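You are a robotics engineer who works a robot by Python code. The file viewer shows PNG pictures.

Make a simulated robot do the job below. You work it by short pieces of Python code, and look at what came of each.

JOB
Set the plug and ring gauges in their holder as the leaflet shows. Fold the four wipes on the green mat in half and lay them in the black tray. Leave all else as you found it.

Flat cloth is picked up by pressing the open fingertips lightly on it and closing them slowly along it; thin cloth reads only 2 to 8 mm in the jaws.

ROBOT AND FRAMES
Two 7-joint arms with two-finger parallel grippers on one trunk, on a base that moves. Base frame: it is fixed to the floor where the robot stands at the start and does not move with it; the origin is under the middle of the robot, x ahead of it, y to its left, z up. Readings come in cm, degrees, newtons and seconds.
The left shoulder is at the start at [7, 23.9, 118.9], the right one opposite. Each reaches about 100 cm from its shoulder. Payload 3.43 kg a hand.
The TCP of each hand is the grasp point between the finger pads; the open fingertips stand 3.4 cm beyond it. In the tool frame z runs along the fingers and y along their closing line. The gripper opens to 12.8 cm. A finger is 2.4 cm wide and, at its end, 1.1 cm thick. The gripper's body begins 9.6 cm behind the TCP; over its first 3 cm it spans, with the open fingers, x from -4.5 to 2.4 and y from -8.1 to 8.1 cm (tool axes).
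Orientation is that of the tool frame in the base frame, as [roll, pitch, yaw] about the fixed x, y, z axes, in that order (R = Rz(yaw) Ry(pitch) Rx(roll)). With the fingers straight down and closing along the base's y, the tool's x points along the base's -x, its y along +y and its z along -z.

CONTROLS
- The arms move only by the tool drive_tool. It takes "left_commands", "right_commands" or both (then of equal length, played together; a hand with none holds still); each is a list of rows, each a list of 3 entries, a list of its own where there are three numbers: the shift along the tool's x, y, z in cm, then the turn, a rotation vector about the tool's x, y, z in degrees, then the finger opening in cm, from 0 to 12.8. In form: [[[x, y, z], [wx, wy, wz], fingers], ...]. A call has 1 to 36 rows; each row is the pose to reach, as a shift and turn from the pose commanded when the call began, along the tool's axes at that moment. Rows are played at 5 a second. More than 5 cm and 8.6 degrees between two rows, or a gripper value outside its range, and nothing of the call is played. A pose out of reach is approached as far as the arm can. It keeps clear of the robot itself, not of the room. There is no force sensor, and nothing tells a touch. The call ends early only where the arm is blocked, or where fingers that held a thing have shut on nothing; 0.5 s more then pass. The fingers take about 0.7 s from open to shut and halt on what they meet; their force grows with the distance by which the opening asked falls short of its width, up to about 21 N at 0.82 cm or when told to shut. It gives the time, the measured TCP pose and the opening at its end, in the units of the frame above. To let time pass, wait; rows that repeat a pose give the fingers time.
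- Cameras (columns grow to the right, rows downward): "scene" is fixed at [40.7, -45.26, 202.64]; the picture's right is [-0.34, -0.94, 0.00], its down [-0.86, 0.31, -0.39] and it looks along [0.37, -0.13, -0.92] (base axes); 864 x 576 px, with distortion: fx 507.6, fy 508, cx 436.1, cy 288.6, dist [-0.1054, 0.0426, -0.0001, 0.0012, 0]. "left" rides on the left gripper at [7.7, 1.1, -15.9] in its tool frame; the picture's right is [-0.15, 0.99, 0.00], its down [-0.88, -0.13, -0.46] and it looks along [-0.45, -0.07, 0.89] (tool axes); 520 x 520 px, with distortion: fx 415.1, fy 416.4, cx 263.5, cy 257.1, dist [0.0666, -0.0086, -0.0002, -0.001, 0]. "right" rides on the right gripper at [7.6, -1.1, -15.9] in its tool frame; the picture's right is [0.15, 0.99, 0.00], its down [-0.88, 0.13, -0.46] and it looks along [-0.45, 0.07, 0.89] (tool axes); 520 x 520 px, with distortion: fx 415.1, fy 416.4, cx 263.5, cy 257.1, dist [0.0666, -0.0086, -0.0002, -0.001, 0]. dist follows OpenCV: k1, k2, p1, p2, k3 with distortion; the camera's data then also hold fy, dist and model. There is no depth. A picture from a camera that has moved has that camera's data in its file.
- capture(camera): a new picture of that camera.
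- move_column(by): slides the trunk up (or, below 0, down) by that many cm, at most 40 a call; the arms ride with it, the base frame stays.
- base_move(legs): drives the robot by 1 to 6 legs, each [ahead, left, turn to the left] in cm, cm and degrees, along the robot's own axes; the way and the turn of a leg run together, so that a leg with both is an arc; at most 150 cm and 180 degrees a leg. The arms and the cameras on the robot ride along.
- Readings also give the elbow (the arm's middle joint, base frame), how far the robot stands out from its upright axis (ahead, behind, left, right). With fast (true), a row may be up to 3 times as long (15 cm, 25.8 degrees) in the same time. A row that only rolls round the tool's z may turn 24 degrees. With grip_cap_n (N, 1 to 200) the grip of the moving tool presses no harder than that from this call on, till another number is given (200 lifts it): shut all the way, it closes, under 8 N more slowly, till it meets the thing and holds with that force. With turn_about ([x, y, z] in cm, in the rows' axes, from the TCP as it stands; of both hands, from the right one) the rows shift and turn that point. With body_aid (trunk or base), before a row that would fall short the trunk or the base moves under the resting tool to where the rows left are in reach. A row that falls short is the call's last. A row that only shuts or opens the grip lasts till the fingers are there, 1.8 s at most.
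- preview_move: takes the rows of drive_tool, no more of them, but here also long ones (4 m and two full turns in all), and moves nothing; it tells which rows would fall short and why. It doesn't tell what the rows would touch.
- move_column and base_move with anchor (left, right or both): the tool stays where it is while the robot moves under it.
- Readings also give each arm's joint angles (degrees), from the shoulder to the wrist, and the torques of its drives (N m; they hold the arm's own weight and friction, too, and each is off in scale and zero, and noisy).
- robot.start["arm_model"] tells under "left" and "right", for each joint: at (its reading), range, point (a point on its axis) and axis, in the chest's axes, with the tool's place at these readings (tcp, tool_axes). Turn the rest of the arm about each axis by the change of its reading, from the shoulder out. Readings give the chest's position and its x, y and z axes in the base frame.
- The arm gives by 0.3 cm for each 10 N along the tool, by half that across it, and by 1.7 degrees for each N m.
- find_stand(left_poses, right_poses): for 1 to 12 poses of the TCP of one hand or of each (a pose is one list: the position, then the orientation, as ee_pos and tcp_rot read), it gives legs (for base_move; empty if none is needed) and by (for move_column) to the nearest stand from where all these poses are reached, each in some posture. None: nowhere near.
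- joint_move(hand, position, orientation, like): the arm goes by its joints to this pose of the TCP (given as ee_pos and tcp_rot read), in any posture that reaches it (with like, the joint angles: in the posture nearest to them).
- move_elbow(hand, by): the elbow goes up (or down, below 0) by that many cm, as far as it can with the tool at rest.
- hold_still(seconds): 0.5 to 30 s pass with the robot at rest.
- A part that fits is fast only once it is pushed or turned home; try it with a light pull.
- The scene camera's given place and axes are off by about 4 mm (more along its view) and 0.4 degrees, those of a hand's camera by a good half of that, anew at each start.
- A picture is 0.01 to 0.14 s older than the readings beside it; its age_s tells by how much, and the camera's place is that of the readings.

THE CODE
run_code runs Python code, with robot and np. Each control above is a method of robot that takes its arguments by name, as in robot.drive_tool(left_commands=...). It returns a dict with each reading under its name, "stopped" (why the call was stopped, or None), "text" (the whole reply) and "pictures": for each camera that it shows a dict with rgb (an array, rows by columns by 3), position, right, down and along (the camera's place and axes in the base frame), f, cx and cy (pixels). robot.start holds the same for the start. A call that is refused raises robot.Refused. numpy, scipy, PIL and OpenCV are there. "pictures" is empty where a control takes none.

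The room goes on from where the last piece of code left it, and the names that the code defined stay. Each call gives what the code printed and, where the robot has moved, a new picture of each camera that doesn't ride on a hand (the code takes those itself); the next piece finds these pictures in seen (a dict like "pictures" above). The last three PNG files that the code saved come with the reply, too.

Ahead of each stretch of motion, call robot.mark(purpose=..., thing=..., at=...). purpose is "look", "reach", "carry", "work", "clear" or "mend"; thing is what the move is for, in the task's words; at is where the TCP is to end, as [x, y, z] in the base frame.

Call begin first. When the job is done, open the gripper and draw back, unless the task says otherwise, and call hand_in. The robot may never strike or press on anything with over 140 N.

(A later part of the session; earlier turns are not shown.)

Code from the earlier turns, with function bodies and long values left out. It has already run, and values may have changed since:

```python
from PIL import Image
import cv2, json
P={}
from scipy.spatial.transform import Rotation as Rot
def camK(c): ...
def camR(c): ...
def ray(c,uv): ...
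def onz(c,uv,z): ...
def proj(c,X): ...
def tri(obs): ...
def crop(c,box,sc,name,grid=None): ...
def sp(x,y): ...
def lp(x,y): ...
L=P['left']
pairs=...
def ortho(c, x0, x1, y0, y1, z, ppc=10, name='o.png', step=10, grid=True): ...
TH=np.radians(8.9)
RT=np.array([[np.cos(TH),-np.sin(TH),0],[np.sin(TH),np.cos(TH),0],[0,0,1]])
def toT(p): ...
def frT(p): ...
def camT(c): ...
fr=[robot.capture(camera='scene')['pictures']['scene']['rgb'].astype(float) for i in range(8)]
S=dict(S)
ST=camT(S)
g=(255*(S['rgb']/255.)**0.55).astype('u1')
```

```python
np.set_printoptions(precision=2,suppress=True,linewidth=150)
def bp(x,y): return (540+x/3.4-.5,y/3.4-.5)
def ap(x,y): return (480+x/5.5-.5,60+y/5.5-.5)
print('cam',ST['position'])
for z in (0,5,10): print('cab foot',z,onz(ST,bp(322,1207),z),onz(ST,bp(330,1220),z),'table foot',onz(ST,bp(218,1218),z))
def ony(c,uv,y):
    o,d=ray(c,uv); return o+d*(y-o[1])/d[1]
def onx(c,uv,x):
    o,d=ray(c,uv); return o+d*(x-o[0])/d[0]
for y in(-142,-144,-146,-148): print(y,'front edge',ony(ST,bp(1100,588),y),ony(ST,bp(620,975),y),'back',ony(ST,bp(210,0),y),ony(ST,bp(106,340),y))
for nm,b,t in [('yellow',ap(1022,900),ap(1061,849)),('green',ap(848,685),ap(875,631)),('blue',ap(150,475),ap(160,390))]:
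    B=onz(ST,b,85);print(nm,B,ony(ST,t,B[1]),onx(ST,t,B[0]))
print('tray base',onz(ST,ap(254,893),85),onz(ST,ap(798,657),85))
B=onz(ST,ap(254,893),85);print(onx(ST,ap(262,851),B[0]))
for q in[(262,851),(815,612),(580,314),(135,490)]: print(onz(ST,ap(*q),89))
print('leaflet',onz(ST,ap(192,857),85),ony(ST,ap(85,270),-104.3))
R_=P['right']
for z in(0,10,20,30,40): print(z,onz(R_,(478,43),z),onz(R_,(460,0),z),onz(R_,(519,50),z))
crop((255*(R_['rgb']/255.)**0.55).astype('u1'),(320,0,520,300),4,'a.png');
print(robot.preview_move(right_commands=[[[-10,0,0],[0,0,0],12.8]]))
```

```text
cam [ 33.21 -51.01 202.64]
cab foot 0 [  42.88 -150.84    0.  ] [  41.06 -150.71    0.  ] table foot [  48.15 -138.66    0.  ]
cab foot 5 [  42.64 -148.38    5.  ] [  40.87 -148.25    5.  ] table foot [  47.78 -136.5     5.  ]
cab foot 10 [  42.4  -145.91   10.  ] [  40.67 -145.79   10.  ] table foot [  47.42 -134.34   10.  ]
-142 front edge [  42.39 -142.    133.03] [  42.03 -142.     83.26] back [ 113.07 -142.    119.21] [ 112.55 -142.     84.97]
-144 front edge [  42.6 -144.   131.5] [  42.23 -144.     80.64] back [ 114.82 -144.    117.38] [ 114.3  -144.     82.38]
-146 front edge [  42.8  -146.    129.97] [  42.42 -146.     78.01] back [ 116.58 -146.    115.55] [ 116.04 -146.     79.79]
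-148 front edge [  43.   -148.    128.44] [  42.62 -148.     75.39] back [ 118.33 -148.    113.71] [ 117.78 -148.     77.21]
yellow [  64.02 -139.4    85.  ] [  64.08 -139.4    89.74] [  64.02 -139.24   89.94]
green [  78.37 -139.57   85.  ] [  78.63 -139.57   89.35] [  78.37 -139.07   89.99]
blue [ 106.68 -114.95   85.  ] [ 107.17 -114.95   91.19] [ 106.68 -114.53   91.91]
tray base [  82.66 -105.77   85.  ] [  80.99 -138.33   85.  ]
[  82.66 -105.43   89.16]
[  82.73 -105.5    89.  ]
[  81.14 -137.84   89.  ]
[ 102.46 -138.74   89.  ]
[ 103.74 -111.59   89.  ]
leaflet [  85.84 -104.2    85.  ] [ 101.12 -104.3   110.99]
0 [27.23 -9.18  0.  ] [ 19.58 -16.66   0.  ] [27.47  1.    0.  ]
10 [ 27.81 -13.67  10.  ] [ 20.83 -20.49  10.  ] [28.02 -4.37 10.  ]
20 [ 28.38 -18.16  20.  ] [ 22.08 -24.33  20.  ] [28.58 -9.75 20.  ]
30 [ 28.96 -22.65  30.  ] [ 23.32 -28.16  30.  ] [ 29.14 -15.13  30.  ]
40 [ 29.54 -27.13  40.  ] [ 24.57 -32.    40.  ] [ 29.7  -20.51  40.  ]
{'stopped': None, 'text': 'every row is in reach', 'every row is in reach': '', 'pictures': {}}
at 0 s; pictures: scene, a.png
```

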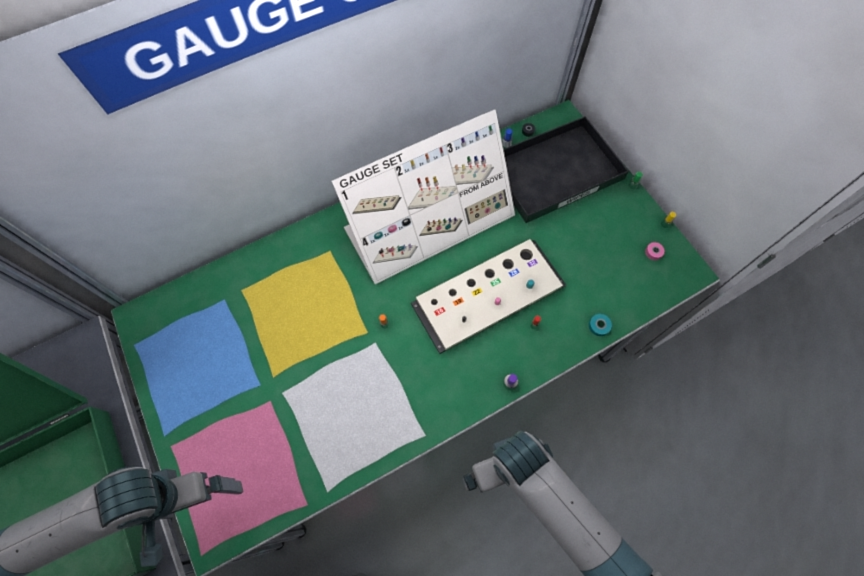

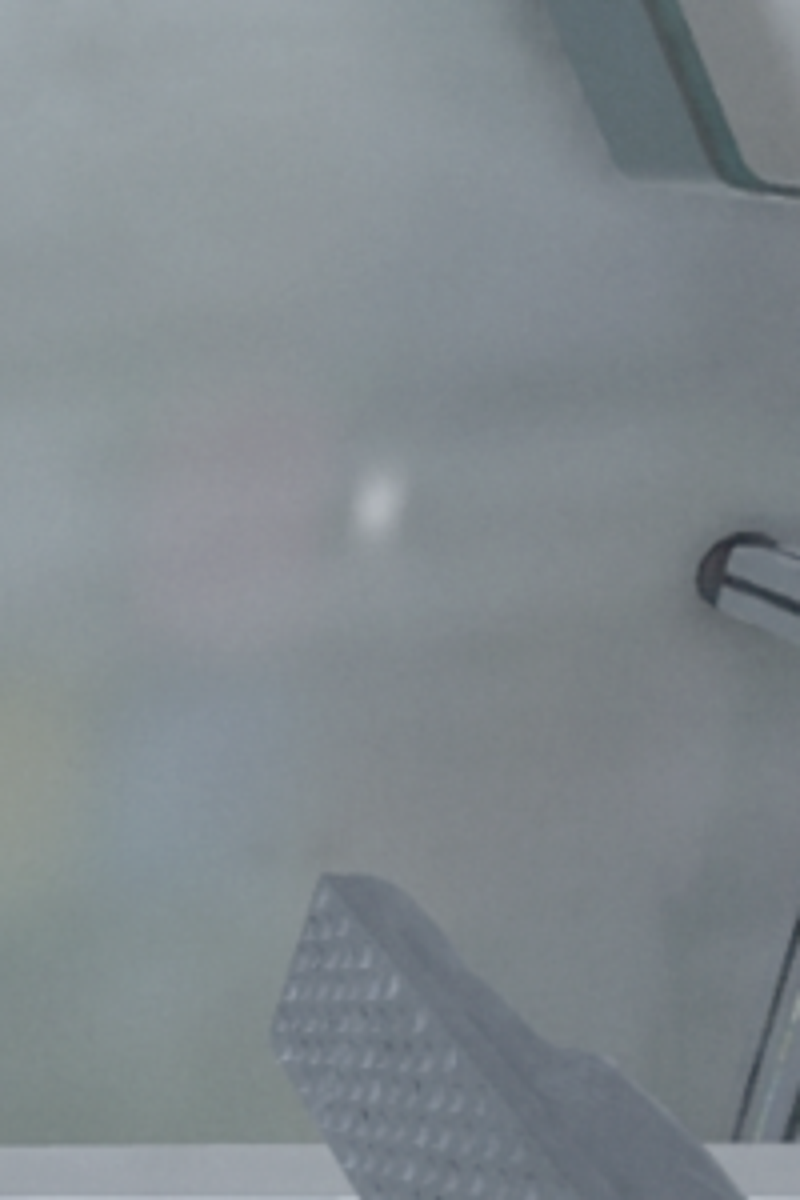

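```python
AM=robot.start['arm_model']
def rv(a,th):
    a=np.array(a,float);a/=np.linalg.norm(a);K=np.array([[0,-a[2],a[1]],[a[2],0,-a[0]],[-a[1],a[0],0]])
    return np.eye(3)+np.sin(th)*K+(1-np.cos(th))*K@K
def fk(h,q):
    m=AM[h];R=np.eye(3);t=np.zeros(3);pts=[];ax=[]
    for i in range(7):
        p=R@np.array(m['point'][i])+t;a=R@np.array(m['axis'][i]);a/=np.linalg.norm(a)
        pts.append(p);ax.append(a)
        Q=rv(a,np.radians(q[i]-m['at'][i]));R=Q@R;t=Q@(t-p)+p
    T=np.array(m['tool_axes']).T;u,s,vt=np.linalg.svd(T);T=u@vt
    return R@np.array(m['tcp'])+t,R@T,np.array(pts),np.array(ax)
def ik(h,p,R,q0,it=60,w=None):
    q=np.array(q0,float);rg=np.array(AM[h]['range'])
    for k in range(it):
        P_,R_,pts,ax=fk(h,q)
        e=np.r_[p-P_,30*Rot.from_matrix(R@R_.T).as_rotvec()]
        if np.linalg.norm(e)<.02:break
        J=np.vstack([np.cross(ax,P_-pts).T,30*ax.T])
        dq=np.degrees(J.T@np.linalg.solve(J@J.T+4*np.eye(6),e))
        dq*=min(1,15/np.abs(dq).max());q=np.clip(q+dq,rg[:,0]+2,rg[:,1]-2)
    return q,np.linalg.norm(e)
def Rz(d): return Rot.from_euler('z',d,degrees=True).as_matrix()
def Ry(d): return Rot.from_euler('y',d,degrees=True).as_matrix()
def Rx(d): return Rot.from_euler('x',d,degrees=True).as_matrix()
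DOWN=np.diag([-1.,1,-1])
def ori(yaw,tilt=0,roll=0):
    # bench frame; yaw: the way the hand faces (camera behind); tilt: fingers lean forward
    return Rz(yaw)@Ry(-tilt)@Rx(roll)@DOWN
print(ori(0,30))
def sols(h,stand,p,R,n=40,seed=0):
    bx,by,bh,cz=stand;Rb=Rz(bh);c=np.array([bx+.3,by,cz]);rg=np.array(AM[h]['range']);rng=np.random.default_rng(seed);out=[]
    for i in range(n):
        q,e=ik(h,Rb.T@(np.array(p)-c),Rb.T@R,rng.uniform(rg[:,0],rg[:,1])*.8)
        if e<.1:
            pts=fk(h,q)[2]@Rb.T+c;out.append((q,pts[3],pts[5]))
    return out
for h,stand,nm,p,R in [('right',(18,-88,0,119),'yellow',(64,-139.4,91),ori(-65,30)),('right',(18,-88,0,119),'green',(78.4,-139.6,91),ori(-65,30)),('right',(18,-88,0,119),'blue',(106.7,-115,92),ori(0,30)),('left',(18,-100,0,119),'green',(78.4,-139.6,91),ori(-65,30))]:
    print(h,nm)
    for q,e,w in sorted(sols(h,stand,p,R,25),key=lambda s:s[1][2]): print(q.round(0),e.round(0),w.round(0))
```

```text
[[-0.87  0.    0.5 ]
 [ 0.    1.    0.  ]
 [-0.5   0.   -0.87]]
right yellow
[  36.   -8.   42.  130.  -45. -113.   -9.] [  52. -108.   86.] [  59. -129.  111.]
[  36.   -8.   42.  130.  -45. -113.   -9.] [  52. -108.   86.] [  59. -129.  111.]
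[  23.   68.  -24.  130.   45. -113.  103.] [  34. -151.  104.] [  59. -129.  111.]
[  42.   76.  -49.  130.   50. -104.  111.] [  35. -153.  111.] [  59. -129.  111.]
[  50.   77.  -59.  130.   51. -102.  113.] [  35. -153.  113.] [  59. -129.  111.]
[  54.   78.  -63.  130. -128.  101.  -66.] [  35. -153.  113.] [  59. -129.  111.]
[ 81.  79. -94. 130.  54. -95. 118.] [  36. -153.  117.] [  59. -129.  111.]
[  82.   79.  -96.  130. -126.   95.  -61.] [  36. -153.  117.] [  59. -129.  111.]
[ 109.   76. -127.  130.   56.  -89.  123.] [  37. -153.  122.] [  59. -129.  111.]
[ 124.   72. -145.  130. -123.   83.  -53.] [  39. -152.  125.] [  59. -129.  111.]
[109. -17. 127. 130. 130.  38. 111.] [  65. -102.  131.] [  59. -129.  111.]
[117. -10. 137. 130. -38. -28. -87.] [  64. -107.  137.] [  59. -129.  111.]
[121.  -6. 141. 130. 151.  25.  82.] [  63. -109.  139.] [  59. -129.  111.]
[ 123.   -3.  144.  130.  -21.  -23. -108.] [  62. -111.  140.] [  59. -129.  111.]
right green
[  38.    4.   24.  105.  -34. -113.   19.] [  54. -116.   87.] [  73. -129.  111.]
[  39.    2.   25.  105.  144.  112. -162.] [  54. -115.   88.] [  73. -129.  111.]
[  40.   -0.   28.  105.  -39. -110.   15.] [  55. -113.   88.] [  73. -129.  111.]
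[  43.   54.  -35.  105.   36. -112.   89.] [  45. -145.  101.] [  73. -129.  111.]
[  49.   57.  -45.  105.   41. -108.   94.] [  45. -147.  105.] [  73. -129.  111.]
[  67.   63.  -71.  105. -129.   99.  -77.] [  46. -148.  111.] [  73. -129.  111.]
[ 83.  64. -93. 105.  56. -91. 109.] [  46. -149.  116.] [  73. -129.  111.]
[  90.   64. -102.  105. -122.   88.  -69.] [  47. -149.  118.] [  73. -129.  111.]
[ 118.   54. -144.  105.   69.  -69.  121.] [  50. -145.  130.] [  73. -129.  111.]
right blue
[ 59.   3.  -0.  57.   3. -87.  -1.] [  63. -114.  100.] [  95. -115.  112.]
[ 63. -10.  29.  57. -23. -84. -18.] [  64. -106.  102.] [  95. -115.  112.]
[ 62.  15. -28.  57.  27. -83.  14.] [  63. -121.  102.] [  95. -115.  112.]
[ 71. -19.  58.  57. 134.  75. 149.] [  65. -100.  108.] [  95. -115.  112.]
[  75.   26.  -68.   57. -124.   69. -150.] [  64. -128.  110.] [  95. -115.  112.]
[ 78.  27. -74.  57.  60. -67.  31.] [  64. -128.  112.] [  95. -115.  112.]
[  97.   25. -120.   57.   92.  -46.   38.] [  65. -127.  122.] [  95. -115.  112.]
[ 98. -18. 124.  57. -93. -45. -44.] [  66. -101.  123.] [  95. -115.  112.]
[ 103.   20. -140.   57.  111.  -35.   34.] [  65. -124.  126.] [  95. -115.  112.]
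left green
at 0 s; pictures: none, as the robot has not moved
```

```python
state=dict(robot.start)
def upd(r):
    for k,v in r.items():
        if k!='pictures': state[k]=v
    if r.get('stopped'): print('STOPPED:',r['stopped'])
    return r
def pose(h):
    return toT(state[h+'_ee_pos']),RT.T@Rot.from_euler('xyz',state[h+'_tcp_rot'],degrees=True).as_matrix()
def basepose():
    c=toT(state['chest position']);a=np.array(state['chest axes'][0])
    return c,np.degrees(np.arctan2(a[1],a[0])-TH)
def show(hs=('left','right')):
    for h in hs:
        p,R=pose(h);e=Rot.from_matrix(R@DOWN).as_euler('ZYX',degrees=True)
        print(h,p,'yaw,tilt,roll',e*[1,-1,1],'w',state[h+'_gripper_width'],'elbow',toT(state[h+'_elbow']),'q',state[h+'_joint angles'])
    print('chest',*basepose(),'t',state['clock'])
def mark(purpose,thing,at): robot.mark(purpose=purpose,thing=thing,at=[round(float(v),1) for v in frT(at)])
def leg_to(x,y,hd):
    c,h0=basepose();c=c[:2]-0.4*np.array([np.cos(np.radians(h0)),np.sin(np.radians(h0))])
    d=np.array([x,y])-c;dt=hd-h0;a=np.radians(dt)
    v=Rz(-(h0+dt/2))[:2,:2]@d/np.sinc(a/2/np.pi)
    return [round(float(v[0]),2),round(float(v[1]),2),round(float(dt),2)]
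SH={}
def shot(cam,name,n=3):
    rs=[robot.capture(camera=cam) for i in range(n)]
    upd(rs[-1]);c=camT(rs[-1]['pictures'][cam])
    c['rgb']=np.clip(np.mean([r['pictures'][cam]['rgb'].astype(float) for r in rs],0)+.5,0,255).astype('u1')
    if cam!='scene': c['tcp'],c['R']=pose(cam);c['w']=state[cam+'_gripper_width']
    c['cam']=cam;SH[name]=c;return c
SH['r0']=camT(P['right']);SH['l0']=camT(P['left'])
lg=leg_to(10,-70,0);print(lg)
mark('reach','plug gauges',(51.5,-129.4,98.6))
r=upd(robot.base_move(legs=[lg]));print(r['text']);show()
c=shot('left','l1');crop(c,(0,0,520,520),2,'l.png')
c=shot('right','r1');crop(c,(0,0,520,520),2,'r.png');
```

```text
[15.44, -68.83, 8.9]
clock: 4.2
left_ee_pos: [76.35, -61.12, 103.87]
left_tcp_rot: [179.9, -0.1, -170.6]
left_gripper_width: 12.8
left_joint angles: [94.3, 12.6, -82.1, 97.3, 95.3, -98.2, 85.5]
left_joint torques: [34.99, -2.54, 13.9, -1.59, 0.31, -0.12, -0.07]
left_elbow: [64.8, -29.5, 122.6]
right_ee_pos: [71.44, -119.01, 98.69]
right_tcp_rot: [180.0, -0.1, -170.8]
right_gripper_width: 12.8
right_joint angles: [7.1, 105.9, -16.5, 111.3, 101.6, -75.9, 16.7]
right_joint torques: [8.89, 21.86, 8.68, -2.3, 0.09, 0.06, -0.01]
right_elbow: [40.2, -130.39, 130.0]
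trunk travel left (down, up): [-66.9, 27.1]
robot x, y, heading: [20.68, -67.38, 9.3]
stands out: [60.0, 30.0, 36.0, 73.0]
chest position: [21.36, -67.31, 118.89]
chest axes: [[0.987, 0.1609, -0.003], [-0.1609, 0.987, 0.0013], [0.0031, -0.0008, 1.0]]
left [ 65.97 -72.2  103.87] yaw,tilt,roll [ 0.5 -0.1  0.1] w 12.8 elbow [ 59.46 -39.17 122.6 ] q [94.3, 12.6, -82.1, 97.3, 95.3, -98.2, 85.5]
right [  52.17 -128.63   98.69] yaw,tilt,roll [ 0.3 -0.1  0. ] w 12.8 elbow [  19.54 -135.04  130.  ] q [7.1, 105.9, -16.5, 111.3, 101.6, -75.9, 16.7]
chest [ 10.69 -69.8  118.89] 0.3588693095939266 t 4.2
at 4 s; pictures: scene, l.png, r.png
```

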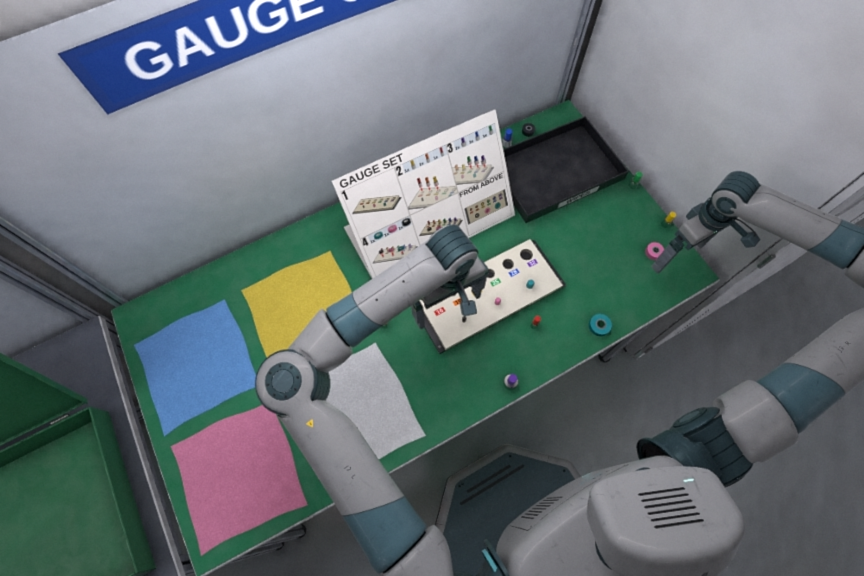

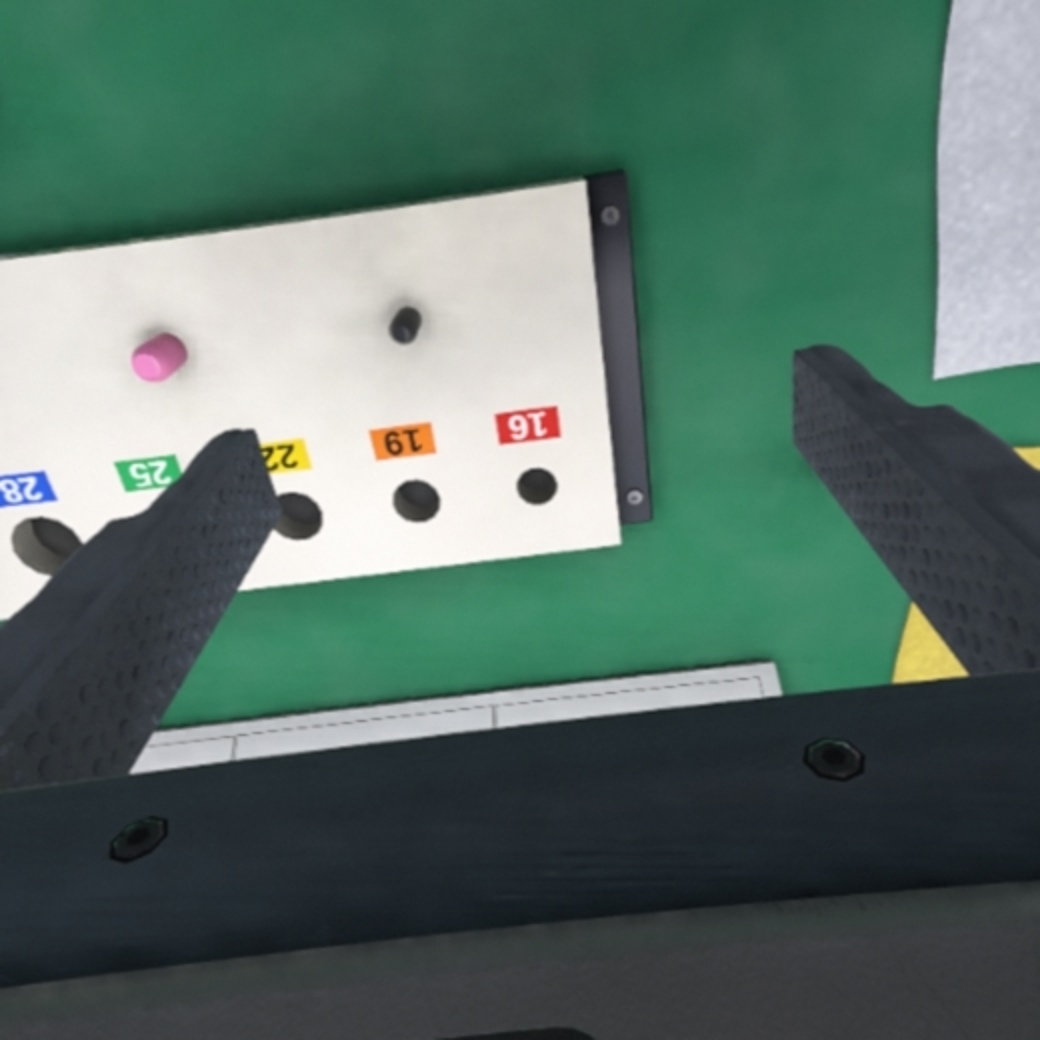

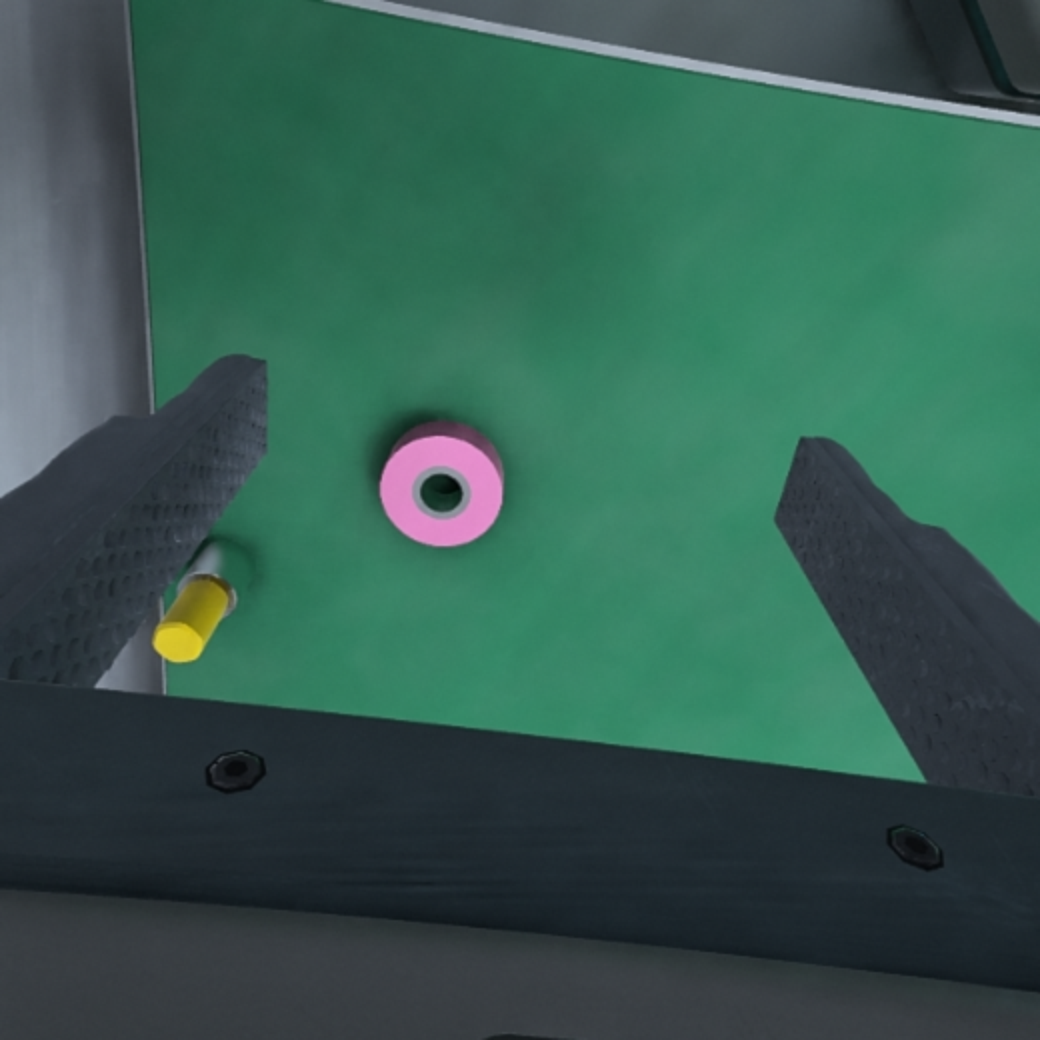

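```python
crop(SH['r1'],(60,250,150,345),12,'r.png');crop(SH['l1'],(0,70,340,320),4.5,'l.png')
from scipy.optimize import least_squares
from scipy.ndimage import map_coordinates, gaussian_filter
def circ(C,r,n=48,a0=0,a1=360):
    t=np.radians(np.linspace(a0,a1,n,endpoint=False));return np.array(C)+r*np.stack([np.cos(t),np.sin(t),0*t],1)
def samp(img,uv):
    return np.stack([map_coordinates(img[...,k],[uv[:,1],uv[:,0]],order=1,mode='nearest') for k in range(3)],1)
def edgepts(c,C,r,win=4,n=48,a0=0,a1=360,thr=12,feat=None):
    # sub-pixel edge points near the projected circle
    img=c['rgb'].astype(float);p=proj(c,circ(C,r,n,a0,a1));p2=proj(c,circ(C,r*1.05,n,a0,a1));out=[]
    s=np.arange(-win,win+.01,.25)
    for a,b in zip(p,p2):
        if not(3<a[0]<img.shape[1]-4 and 3<a[1]<img.shape[0]-4):continue
        d=(b-a)/np.linalg.norm(b-a);v=samp(img,a+s[:,None]*d)
        if feat is not None: g=np.maximum(np.gradient(feat(v),.25),0)
        else: g=np.linalg.norm(np.gradient(v,.25,axis=0),axis=1)
        g=gaussian_filter(g,2);i=g.argmax()
        if g[i]<thr or i<3 or i>len(s)-4:continue
        lo,hi=max(0,i-6),min(len(s),i+7);w=np.maximum(g[lo:hi]-.3*g[i],0)
        out.append(a+d*(w@s[lo:hi]/w.sum()))
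    return np.array(out)
def fitcirc(c,C,r,z=None,win=4,fixr=False,**kw):
    C=np.array(C,float)
    for it in range(3):
        E=edgepts(c,C,r,win=win if it<2 else min(win,3),**kw)
        if len(E)<6: return None
        W=np.array([onz(c,e,C[2])[:2] for e in E])
        f=lambda x:np.linalg.norm(W-x[:2],axis=1)-(r if fixr else x[2])
        s=least_squares(f,[C[0],C[1],r],loss='cauchy',f_scale=.02);C[:2]=s.x[:2]
        if not fixr:r=s.x[2]
    return C,r,int((np.abs(s.fun)<.04).sum()),float(np.median(np.abs(s.fun)))
lum=lambda v:v.mean(1)
HZ=87.2
HS=[]
for y,d in zip([-73.1,-78.4,-83.8,-89.2,-94.8,-100.4],[1.6,1.9,2.2,2.5,2.8,3.2]):
    C=onz(ST,proj(ST,(74.5,y,85))[0],HZ);f=fitcirc(ST,C,d/2+.05,feat=lum,win=3);print('scene',f);HS.append(f[0])
for i,(uv,d) in enumerate(zip([(268,242.5),(208,249.5),(148,257.5)],[1.6,1.9,2.2])):
    f=fitcirc(SH['l1'],onz(SH['l1'],uv,HZ),d/2+.05,feat=lum);print('left',f,tri([(SH['l1'],proj(SH['l1'],f[0])[0]),(ST,proj(ST,HS[i])[0])]))
```

```text
scene (array([ 73.68, -72.72,  87.2 ]), np.float64(0.7723153974013388), 48, 0.008245220018273491)
scene (array([ 73.69, -77.89,  87.2 ]), np.float64(0.9388384422590584), 48, 0.009823547495248275)
scene (array([ 73.71, -83.22,  87.2 ]), np.float64(1.0774293788792153), 48, 0.00888695832532016)
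scene (array([ 73.7, -88.6,  87.2]), np.float64(1.2281416811052939), 48, 0.009699720180957883)
scene (array([ 73.71, -94.07,  87.2 ]), np.float64(1.390870954119744), 46, 0.015237333331659553)
scene (array([ 73.73, -99.61,  87.2 ]), np.float64(1.5818263602984635), 46, 0.011751893259986934)
left (array([ 73.4 , -72.87,  87.2 ]), np.float64(0.8600064331847369), 48, 0.0031044932975780593) (array([ 74.2 , -72.99,  85.59]), [0.05, 0.05])
left (array([ 73.38, -78.17,  87.2 ]), np.float64(1.0145311900628942), 48, 0.005281891882693568) (array([ 74.86, -78.75,  83.95]), [0.11, 0.11])
left (array([ 73.37, -83.54,  87.2 ]), np.float64(1.1632593996698195), 37, 0.004978461370311438) (array([ 73.64, -83.46,  86.96]), [0.23, 0.23])
at 4 s; pictures: r.png, l.png
```

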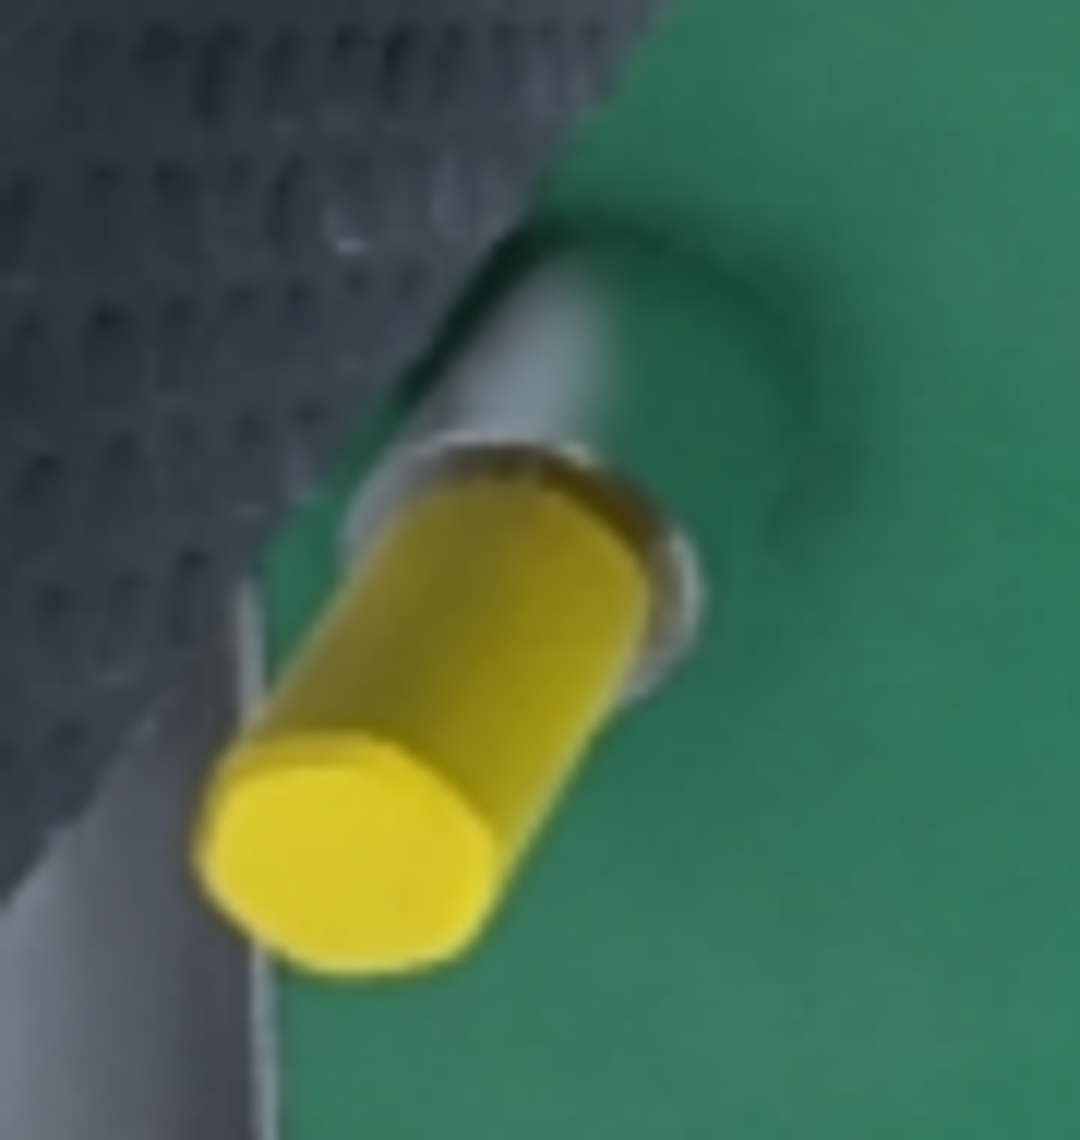

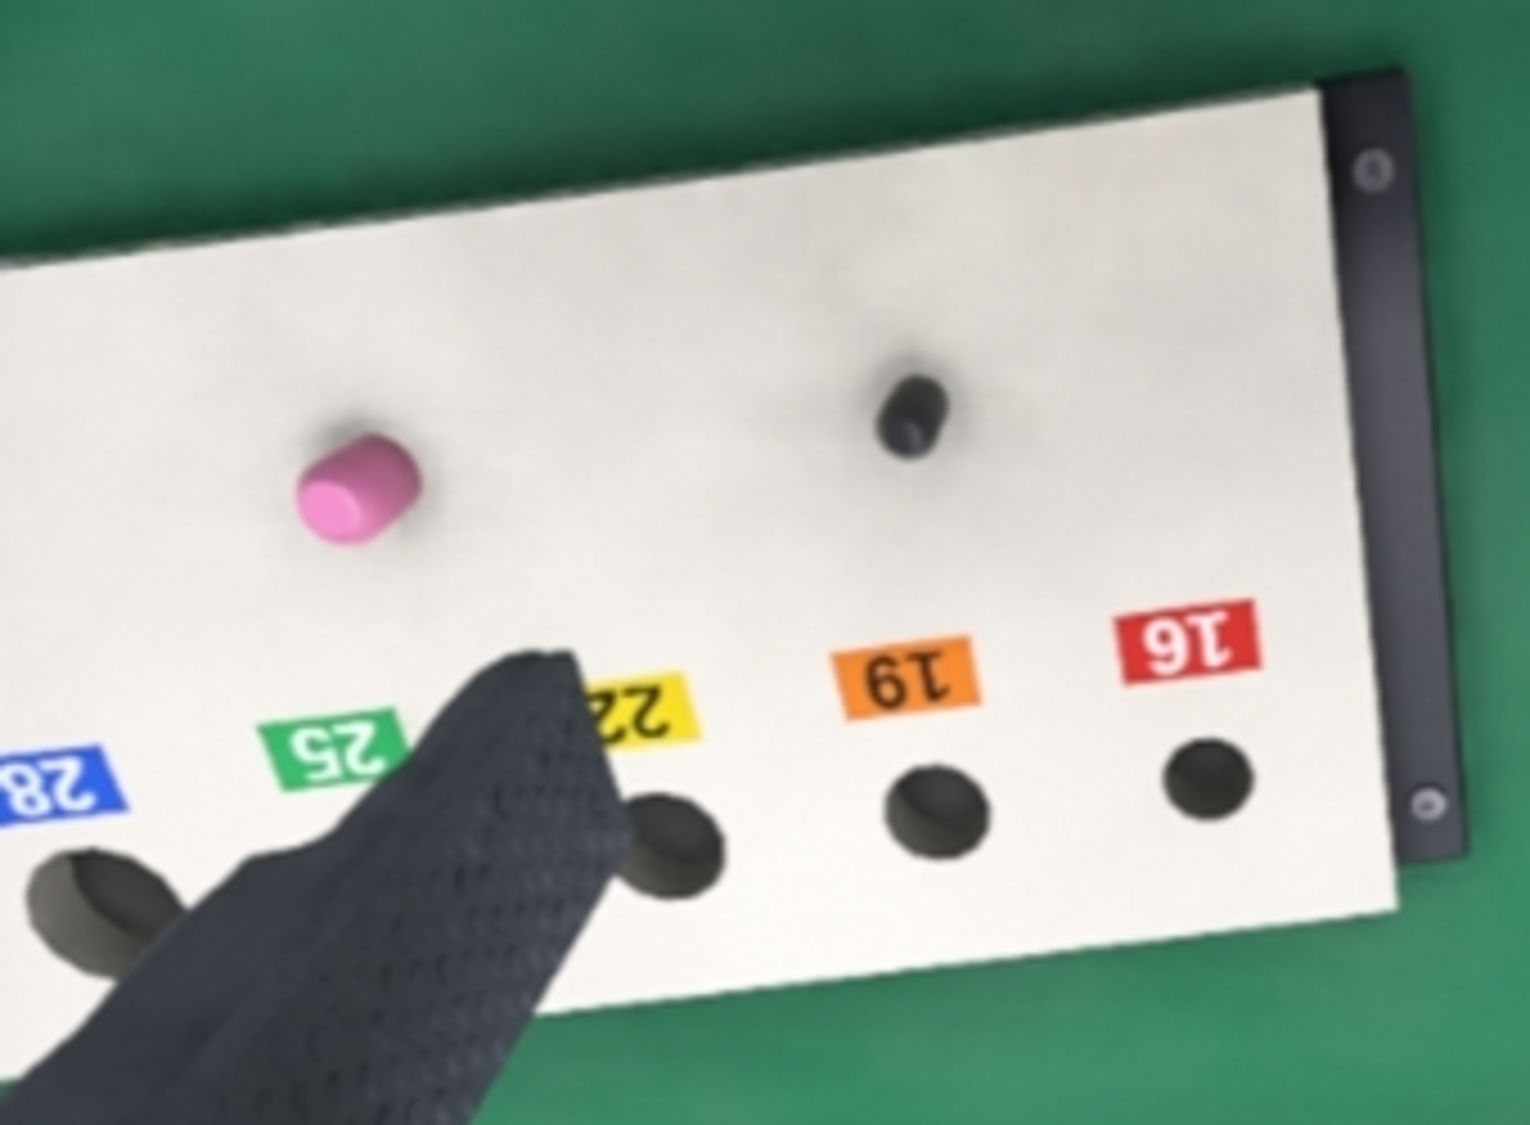

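```python
c=SH['r1']
def rp(x,y): return (60+x/12-.5,250+y/12-.5)
print(tri([(c,rp(348,868)),(ST,ap(1061,849))]))
B=onz(c,rp(640,400),85);print(B)
def overlay(c,curves,box,sc,name,gam=1):
    im=np.array(Image.fromarray((255*(c['rgb']/255.)**gam).astype('u1')).crop(box).resize((int((box[2]-box[0])*sc),int((box[3]-box[1])*sc)),Image.BICUBIC))
    for cv_ in curves:
        for p in (proj(c,cv_)+.5-box[:2])*sc: cv2.circle(im,(int(round(p[0])),int(round(p[1]))),1,(255,0,0),-1)
    Image.fromarray(im).save(name);return im
# fit: bottom rim, steel top rim, handle top rim
bot=[rp(540,235),rp(620,232),rp(700,262),rp(770,320),rp(805,400),rp(800,480)]
stp=[rp(348,530),rp(385,470),rp(450,437),rp(520,432),rp(590,450),rp(660,505),rp(703,580),rp(695,645),rp(650,695)]
top=[rp(197,850),rp(235,930),rp(310,972),rp(380,978),rp(465,955),rp(498,870)]
def f(x):
    r=[]
    for pts,z,rad in[(bot,85.1,1.1),(stp,x[2],1.1),(top,x[3],x[4])]:
        r+=[np.linalg.norm(onz(c,p,z)[:2]-x[:2])-rad for p in pts]
    return r
s=least_squares(f,[64,-139.4,87.5,90.5,.85]);print(s.x,s.fun)
x=s.x;overlay(c,[circ((x[0],x[1],85.1),1.1),circ((x[0],x[1],x[2]),1.1),circ((x[0],x[1],x[3]),x[4])],(60,250,150,345),10,'r.png')
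for z in(86.6,86.8,87,87.2,87.4): print(z,fitcirc(c,onz(c,(220.5,245),z),2.45,feat=lambda v:-v[:,0]),onz(ST,ap(967,1046),z))
print(onz(c,(66,0),85),onz(c,(76,150),85))
```

```text
(array([  64.15, -139.58,   89.55]), [0.03, 0.03])
[  63.55 -139.34   85.  ]
[  63.36 -139.26   87.54   90.5     0.87] [ 0.16  0.07 -0.03 -0.08 -0.06  0.09 -0.03 -0.03 -0.02 -0.01  0.01 -0.01  0.02  0.02 -0.   -0.05  0.01  0.01 -0.01  0.04 -0.  ]
86.6 (array([  58.15, -130.98,   86.6 ]), np.float64(2.2700807757323775), 48, 0.005094032599591403) [  58.59 -130.6    86.6 ]
86.8 (array([  58.06, -130.97,   86.8 ]), np.float64(2.2538733925085923), 48, 0.005072023840350548) [  58.55 -130.46   86.8 ]
87 (array([  57.96, -130.96,   87.  ]), np.float64(2.2376670988357503), 48, 0.005030406889739991) [  58.51 -130.32   87.  ]
87.2 (array([  57.86, -130.95,   87.2 ]), np.float64(2.221460287608164), 48, 0.005004771682482589) [  58.46 -130.18   87.2 ]
87.4 (array([  57.76, -130.95,   87.4 ]), np.float64(2.205251959922769), 48, 0.004963790476561369) [  58.42 -130.05   87.4 ]
[  44.31 -141.65   85.  ] [  53.1  -141.68   85.  ]
at 4 s; pictures: r.png
```

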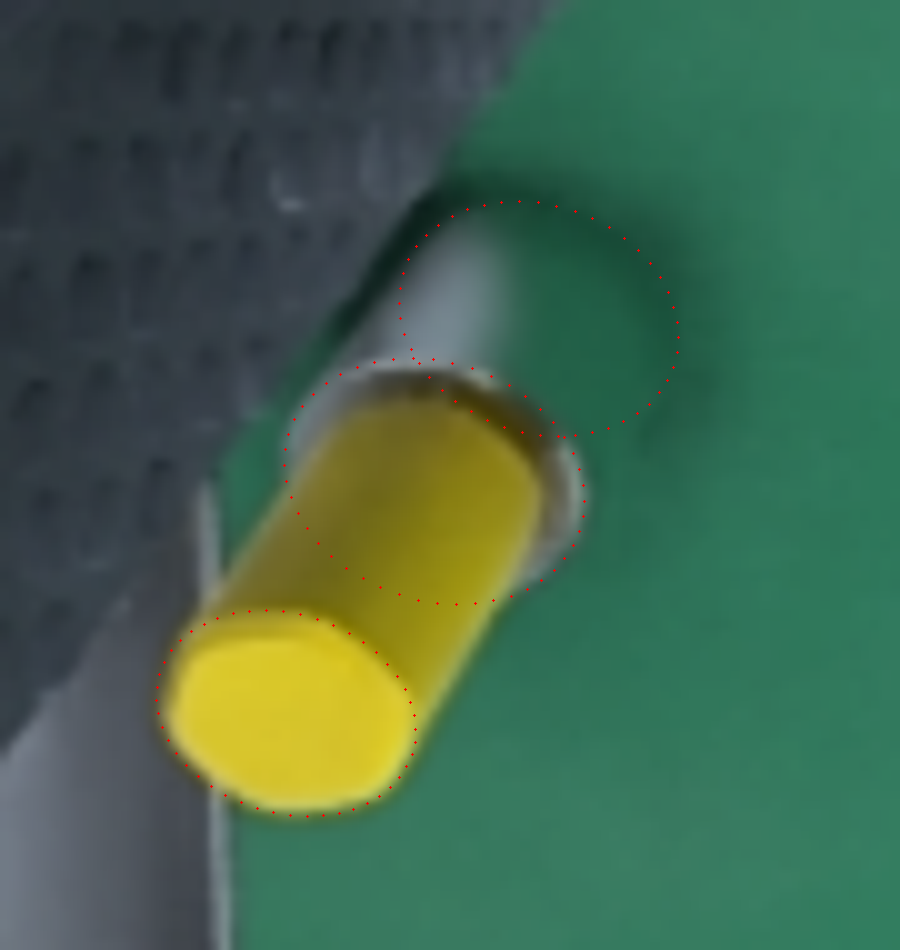

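```python
def slerp(A,B,t): return A@Rot.from_rotvec(t*Rot.from_matrix(A.T@B).as_rotvec()).as_matrix()
def lerp(a,b,t): return (a[0]+(b[0]-a[0])*t,slerp(a[1],b[1],t),a[2]+(b[2]-a[2])*t)
def ang(A,B): return np.degrees(Rot.from_matrix(A.T@B).magnitude())
WID={'left':12.8,'right':12.8}
def W(p,R=None,w=None,v=4.6,r=4.): return dict(p=np.array(p,float),R=R,w=w,v=v,r=r)
def dense(h,wps):
    p,R=pose(h);K=[(p,R,WID[h])];V=[];B=[]
    for k in wps:
        K.append((k['p'],K[-1][1] if k['R'] is None else k['R'],K[-1][2] if k['w'] is None else k['w']));V.append(k['v']);B.append(k['r'])
    n=len(V);Ls=[max(np.linalg.norm(K[i+1][0]-K[i][0]),1e-3) for i in range(n)];D=[];vv=[]
    for i in range(n):
        t0=0 if i==0 else min(B[i-1]/Ls[i],.5);t1=1 if i==n-1 else 1-min(B[i]/Ls[i],.5)
        for t in np.linspace(t0,t1,30,endpoint=False): D.append(lerp(K[i],K[i+1],t));vv.append(V[i])
        if i<n-1:
            a=lerp(K[i],K[i+1],t1);b=lerp(K[i+1],K[i+2],min(B[i]/Ls[i+1],.5))
            for t in np.linspace(0,1,20,endpoint=False): D.append(lerp(lerp(a,K[i+1],t),lerp(K[i+1],b,t),t));vv.append(V[i]+(V[i+1]-V[i])*t)
    D.append(K[-1])
    dp=np.array([np.linalg.norm(D[i+1][0]-D[i][0]) for i in range(len(D)-1)]);da=np.array([ang(D[i][1],D[i+1][1]) for i in range(len(D)-1)])
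    ds=np.maximum(np.maximum(dp,da*4.6/8.),1e-6);v=np.minimum(4.6,ds/np.maximum(dp/np.array(vv),1e-9))
    v=np.r_[0,np.minimum(v[1:],v[:-1]),0];acc=2.2
    for i in range(1,len(v)): v[i]=min(v[i],np.sqrt(v[i-1]**2+2*acc*ds[i-1]))
    for i in range(len(v)-2,-1,-1): v[i]=min(v[i],np.sqrt(v[i+1]**2+2*acc*ds[i]))
    T=np.r_[0,np.cumsum(2*ds/np.maximum(v[1:]+v[:-1],1e-6))]
    return D,T
def sample(D,T,N):
    out=[]
    for k in range(1,N+1):
        t=T[-1]*k/N;i=min(np.searchsorted(T,t,side='right')-1,len(T)-2);out.append(lerp(D[i],D[i+1],(t-T[i])/max(T[i+1]-T[i],1e-9)))
    return out
def plan(**arms):
    DT={h:dense(h,w) for h,w in arms.items() if w};N=max(1,int(np.ceil(max(T[-1] for D,T in DT.values()))))
    return {h:sample(D,T,N) for h,(D,T) in DT.items()}
def rows_of(h,seq):
    p,R=pose(h)
    return [[[round(float(v),3) for v in R.T@(a-p)],[round(float(v),3) for v in np.degrees(Rot.from_matrix(R.T@b).as_rotvec())],round(float(np.clip(w,0,12.8)),2)] for a,b,w in seq]
def chest():
    return toT(state['chest position']),RT.T@np.array(state['chest axes']).T
def sim(h,seq):
    c,Rb=chest();q=np.array(state[h+'_joint angles']);E=[];Wr=[];bad=0
    for a,b,w in seq:
        q,e=ik(h,Rb.T@(a-c),Rb.T@b,q);pts=fk(h,q)[2]@Rb.T+c;E.append(pts[3]);Wr.append(pts[5]);bad=max(bad,e)
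    E=np.array(E);print(h,'rows',len(seq),'ikerr %.2f'%bad,'q',q.round(0),'elbow end',E[-1].round(0),'min',E.min(0).round(0),'max',E.max(0).round(0),'wrist',Wr[-1].round(0));return E
def check(pl):
    for h in pl: sim(h,pl[h])
    N=len(next(iter(pl.values())));idx=list(range(N)) if N<=36 else sorted(set(np.linspace(0,N-1,36).round().astype(int)))
    t=robot.preview_move(**{h+'_commands':rows_of(h,[pl[h][i] for i in idx]) for h in pl})['text'];print(t);return t.startswith('every row')
def play(pl,quiet=False,**kw):
    N=len(next(iter(pl.values())));k=int(np.ceil(N/36));cuts=np.linspace(0,N,k+1).round().astype(int)
    for a,b in zip(cuts[:-1],cuts[1:]):
        r=upd(robot.drive_tool(**{h+'_commands':rows_of(h,pl[h][a:b]) for h in pl},**kw))
        for h in pl: WID[h]=pl[h][b-1][2]
        if r['stopped']: print(r['text']);break
    if not quiet: show(tuple(pl))
    return r
def go(left=None,right=None,**kw): return play(plan(left=left,right=right),**kw)
def tcp_for(G,R,d=2.3): return np.array(G,float)-d*R[:,2]
Ry_=ori(-68,25);Gy=np.array([63.4,-139.3,89.3])
pre=tcp_for(Gy,Ry_,2.3+5)
pl=plan(right=[W(pre,Ry_,4.5)],left=[W((52,-38,104),ori(0))])
print(pre);check(pl)
```

```text
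[  62.24 -136.44   95.92]
right rows 12 ikerr 0.02 q [-29. 111.   8. 103.  76. -65.  97.] elbow end [  28. -133.  131.] min [  20. -135.  129.] max [  28. -133.  131.] wrist [  58. -127.  117.]
left rows 12 ikerr 0.02 q [  92.   65.  -76.  134.  102. -101.   71.] elbow end [ 38.  -8. 121.] min [ 38. -38. 121.] max [ 59.  -8. 122.] wrist [ 52. -38. 128.]
every row is in reach
at 4 s; pictures: scene
```

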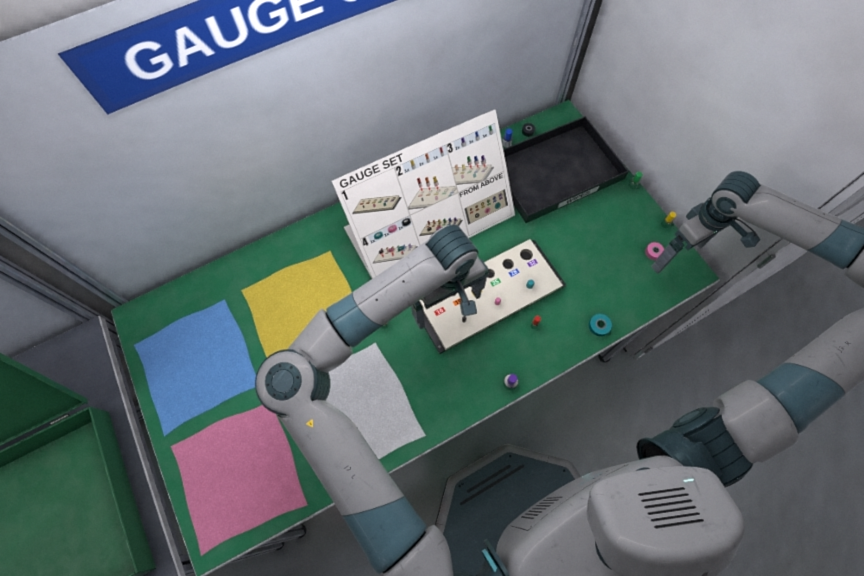

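```python
mark('reach','yellow plug gauge',pre)
play(pl)
c=shot('right','r2');overlay(c,[circ((63.36,-139.26,85.1),1.1),circ((63.36,-139.26,87.54),1.1),circ((63.36,-139.26,90.5),.87)],(0,0,520,520),2.2,'r.png');
c=shot('left','l2');crop(c,(0,0,520,520),1.5,'l.png');
```

```text
right [  62.09 -136.47   95.98] yaw,tilt,roll [-67.8  24.8   0.1] w 4.44 elbow [  27.45 -133.66  130.6 ] q [-27.4, 109.7, 7.7, 104.1, 75.9, -66.4, 96.7]
left [ 51.96 -38.02 104.05] yaw,tilt,roll [-0.1 -0.2  0.1] w 12.8 elbow [ 37.81  -8.05 120.4 ] q [92.0, 65.0, -74.8, 134.7, 102.8, -101.5, 70.6]
chest [ 10.66 -69.72 118.81] 0.3588693095939266 t 8.1
at 8 s; pictures: scene, r.png, l.png
```

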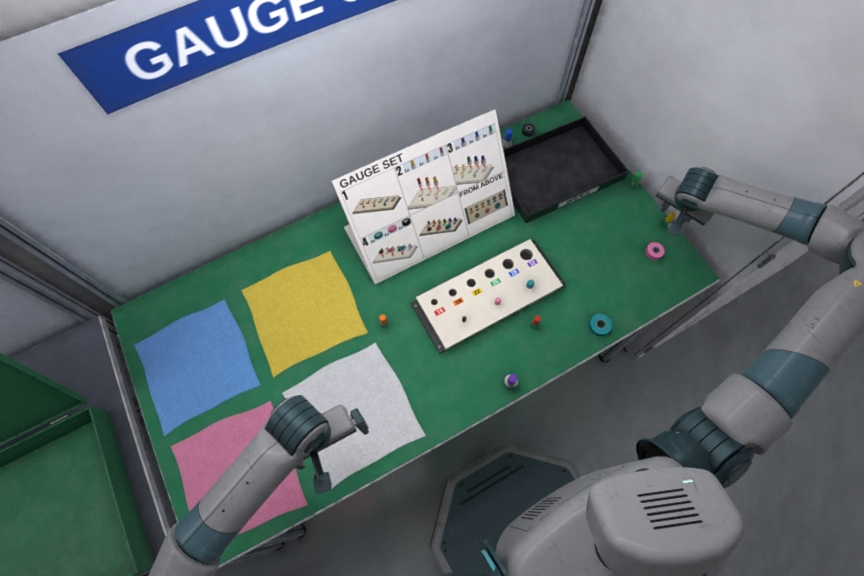

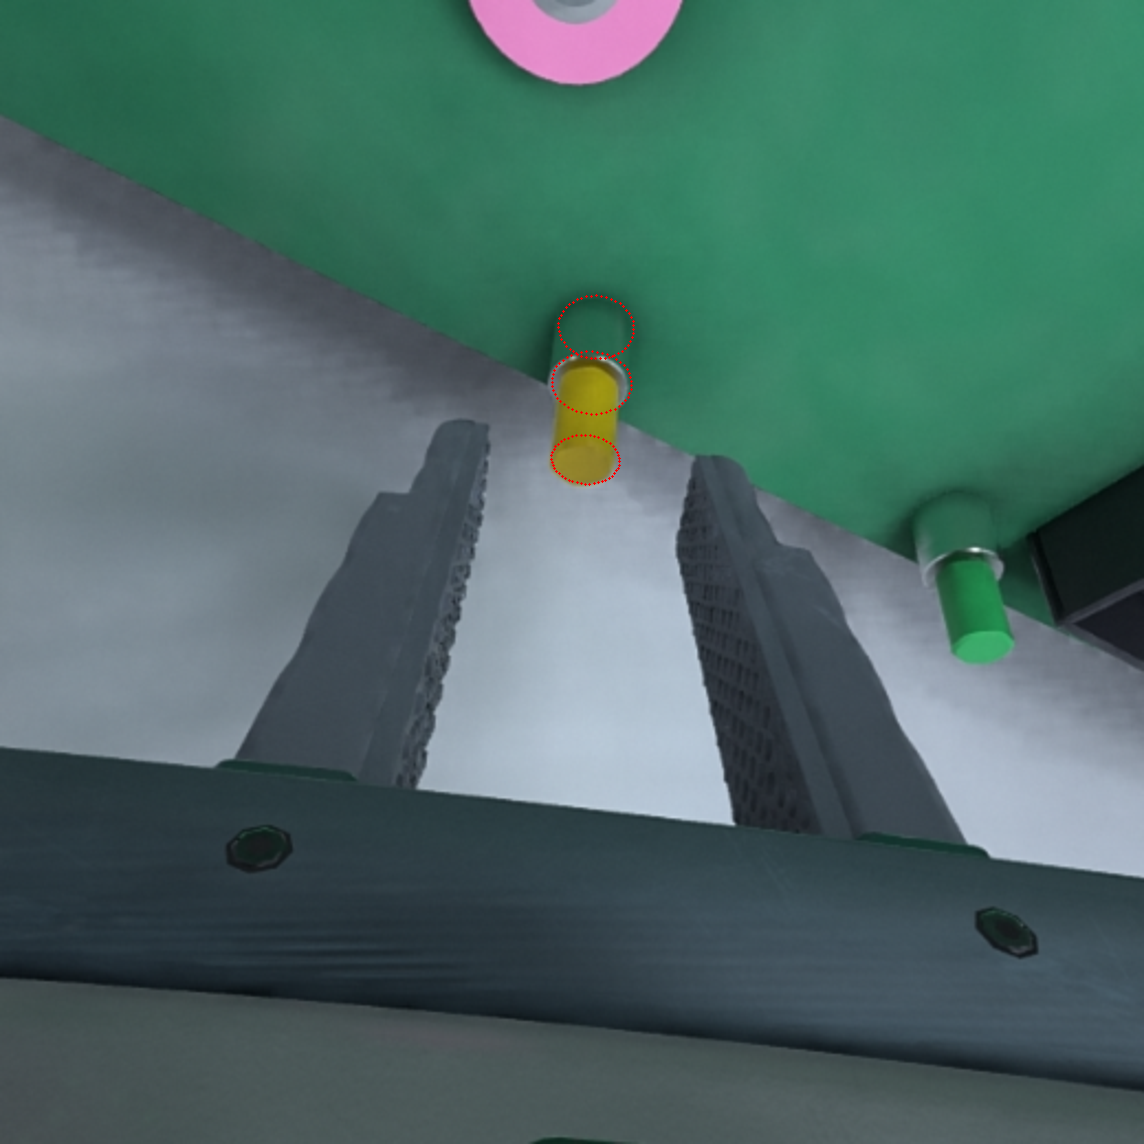

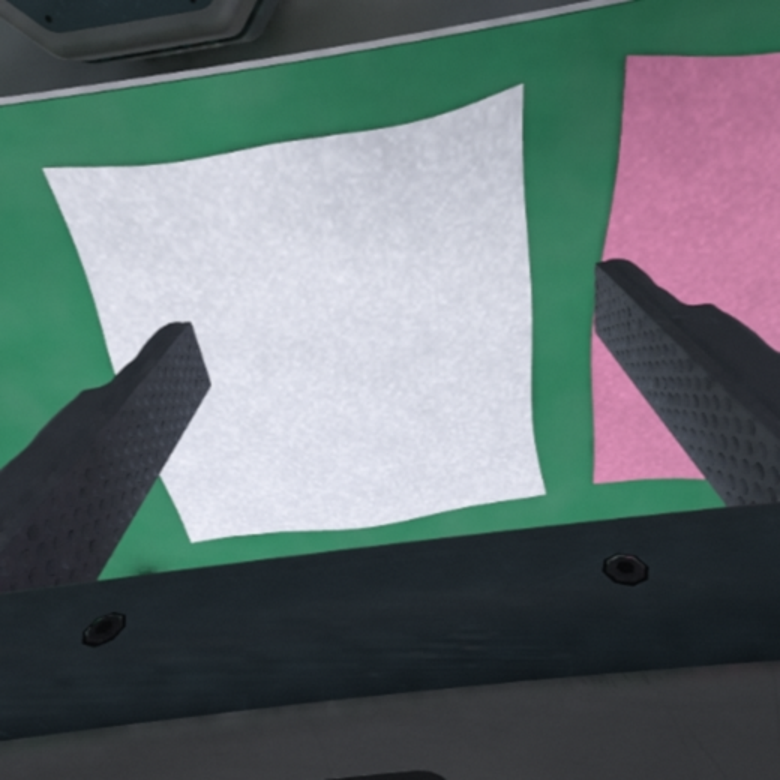

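```python
def toolpts(c,pts): return c['tcp']+np.array(pts,float)@c['R'].T
ims=[]
for n,boxes in[('r1',[(100,165,150,235),(375,205,425,275)]),('r2',[(185,180,235,250),(295,195,345,265)])]:
    c=SH[n];w=c['w']/2
    cur=[toolpts(c,[(x,s*w,3.4) for x in np.linspace(-1.2,1.2,9)]+[(x,s*w,z) for x in(-1.2,1.2) for z in np.linspace(3.4,0,9)]) for s in(-1,1)]
    for b in boxes: ims.append(overlay(c,cur,b,8,'t.png',.7))
Image.fromarray(np.hstack(ims)).save('a.png')
c=SH['r2'];crop(c,(235,120,305,230),10,'r.png');crop(c,(400,205,480,315),10,'l.png')
print(c['R'].T@(c['position']-c['tcp']),camR(c)@c['R'])
```

```text
[  7.64  -1.17 -15.88] [[ 0.15  0.99  0.  ]
 [-0.88  0.13 -0.45]
 [-0.45  0.07  0.89]]
at 8 s; pictures: a.png, r.png, l.png
```

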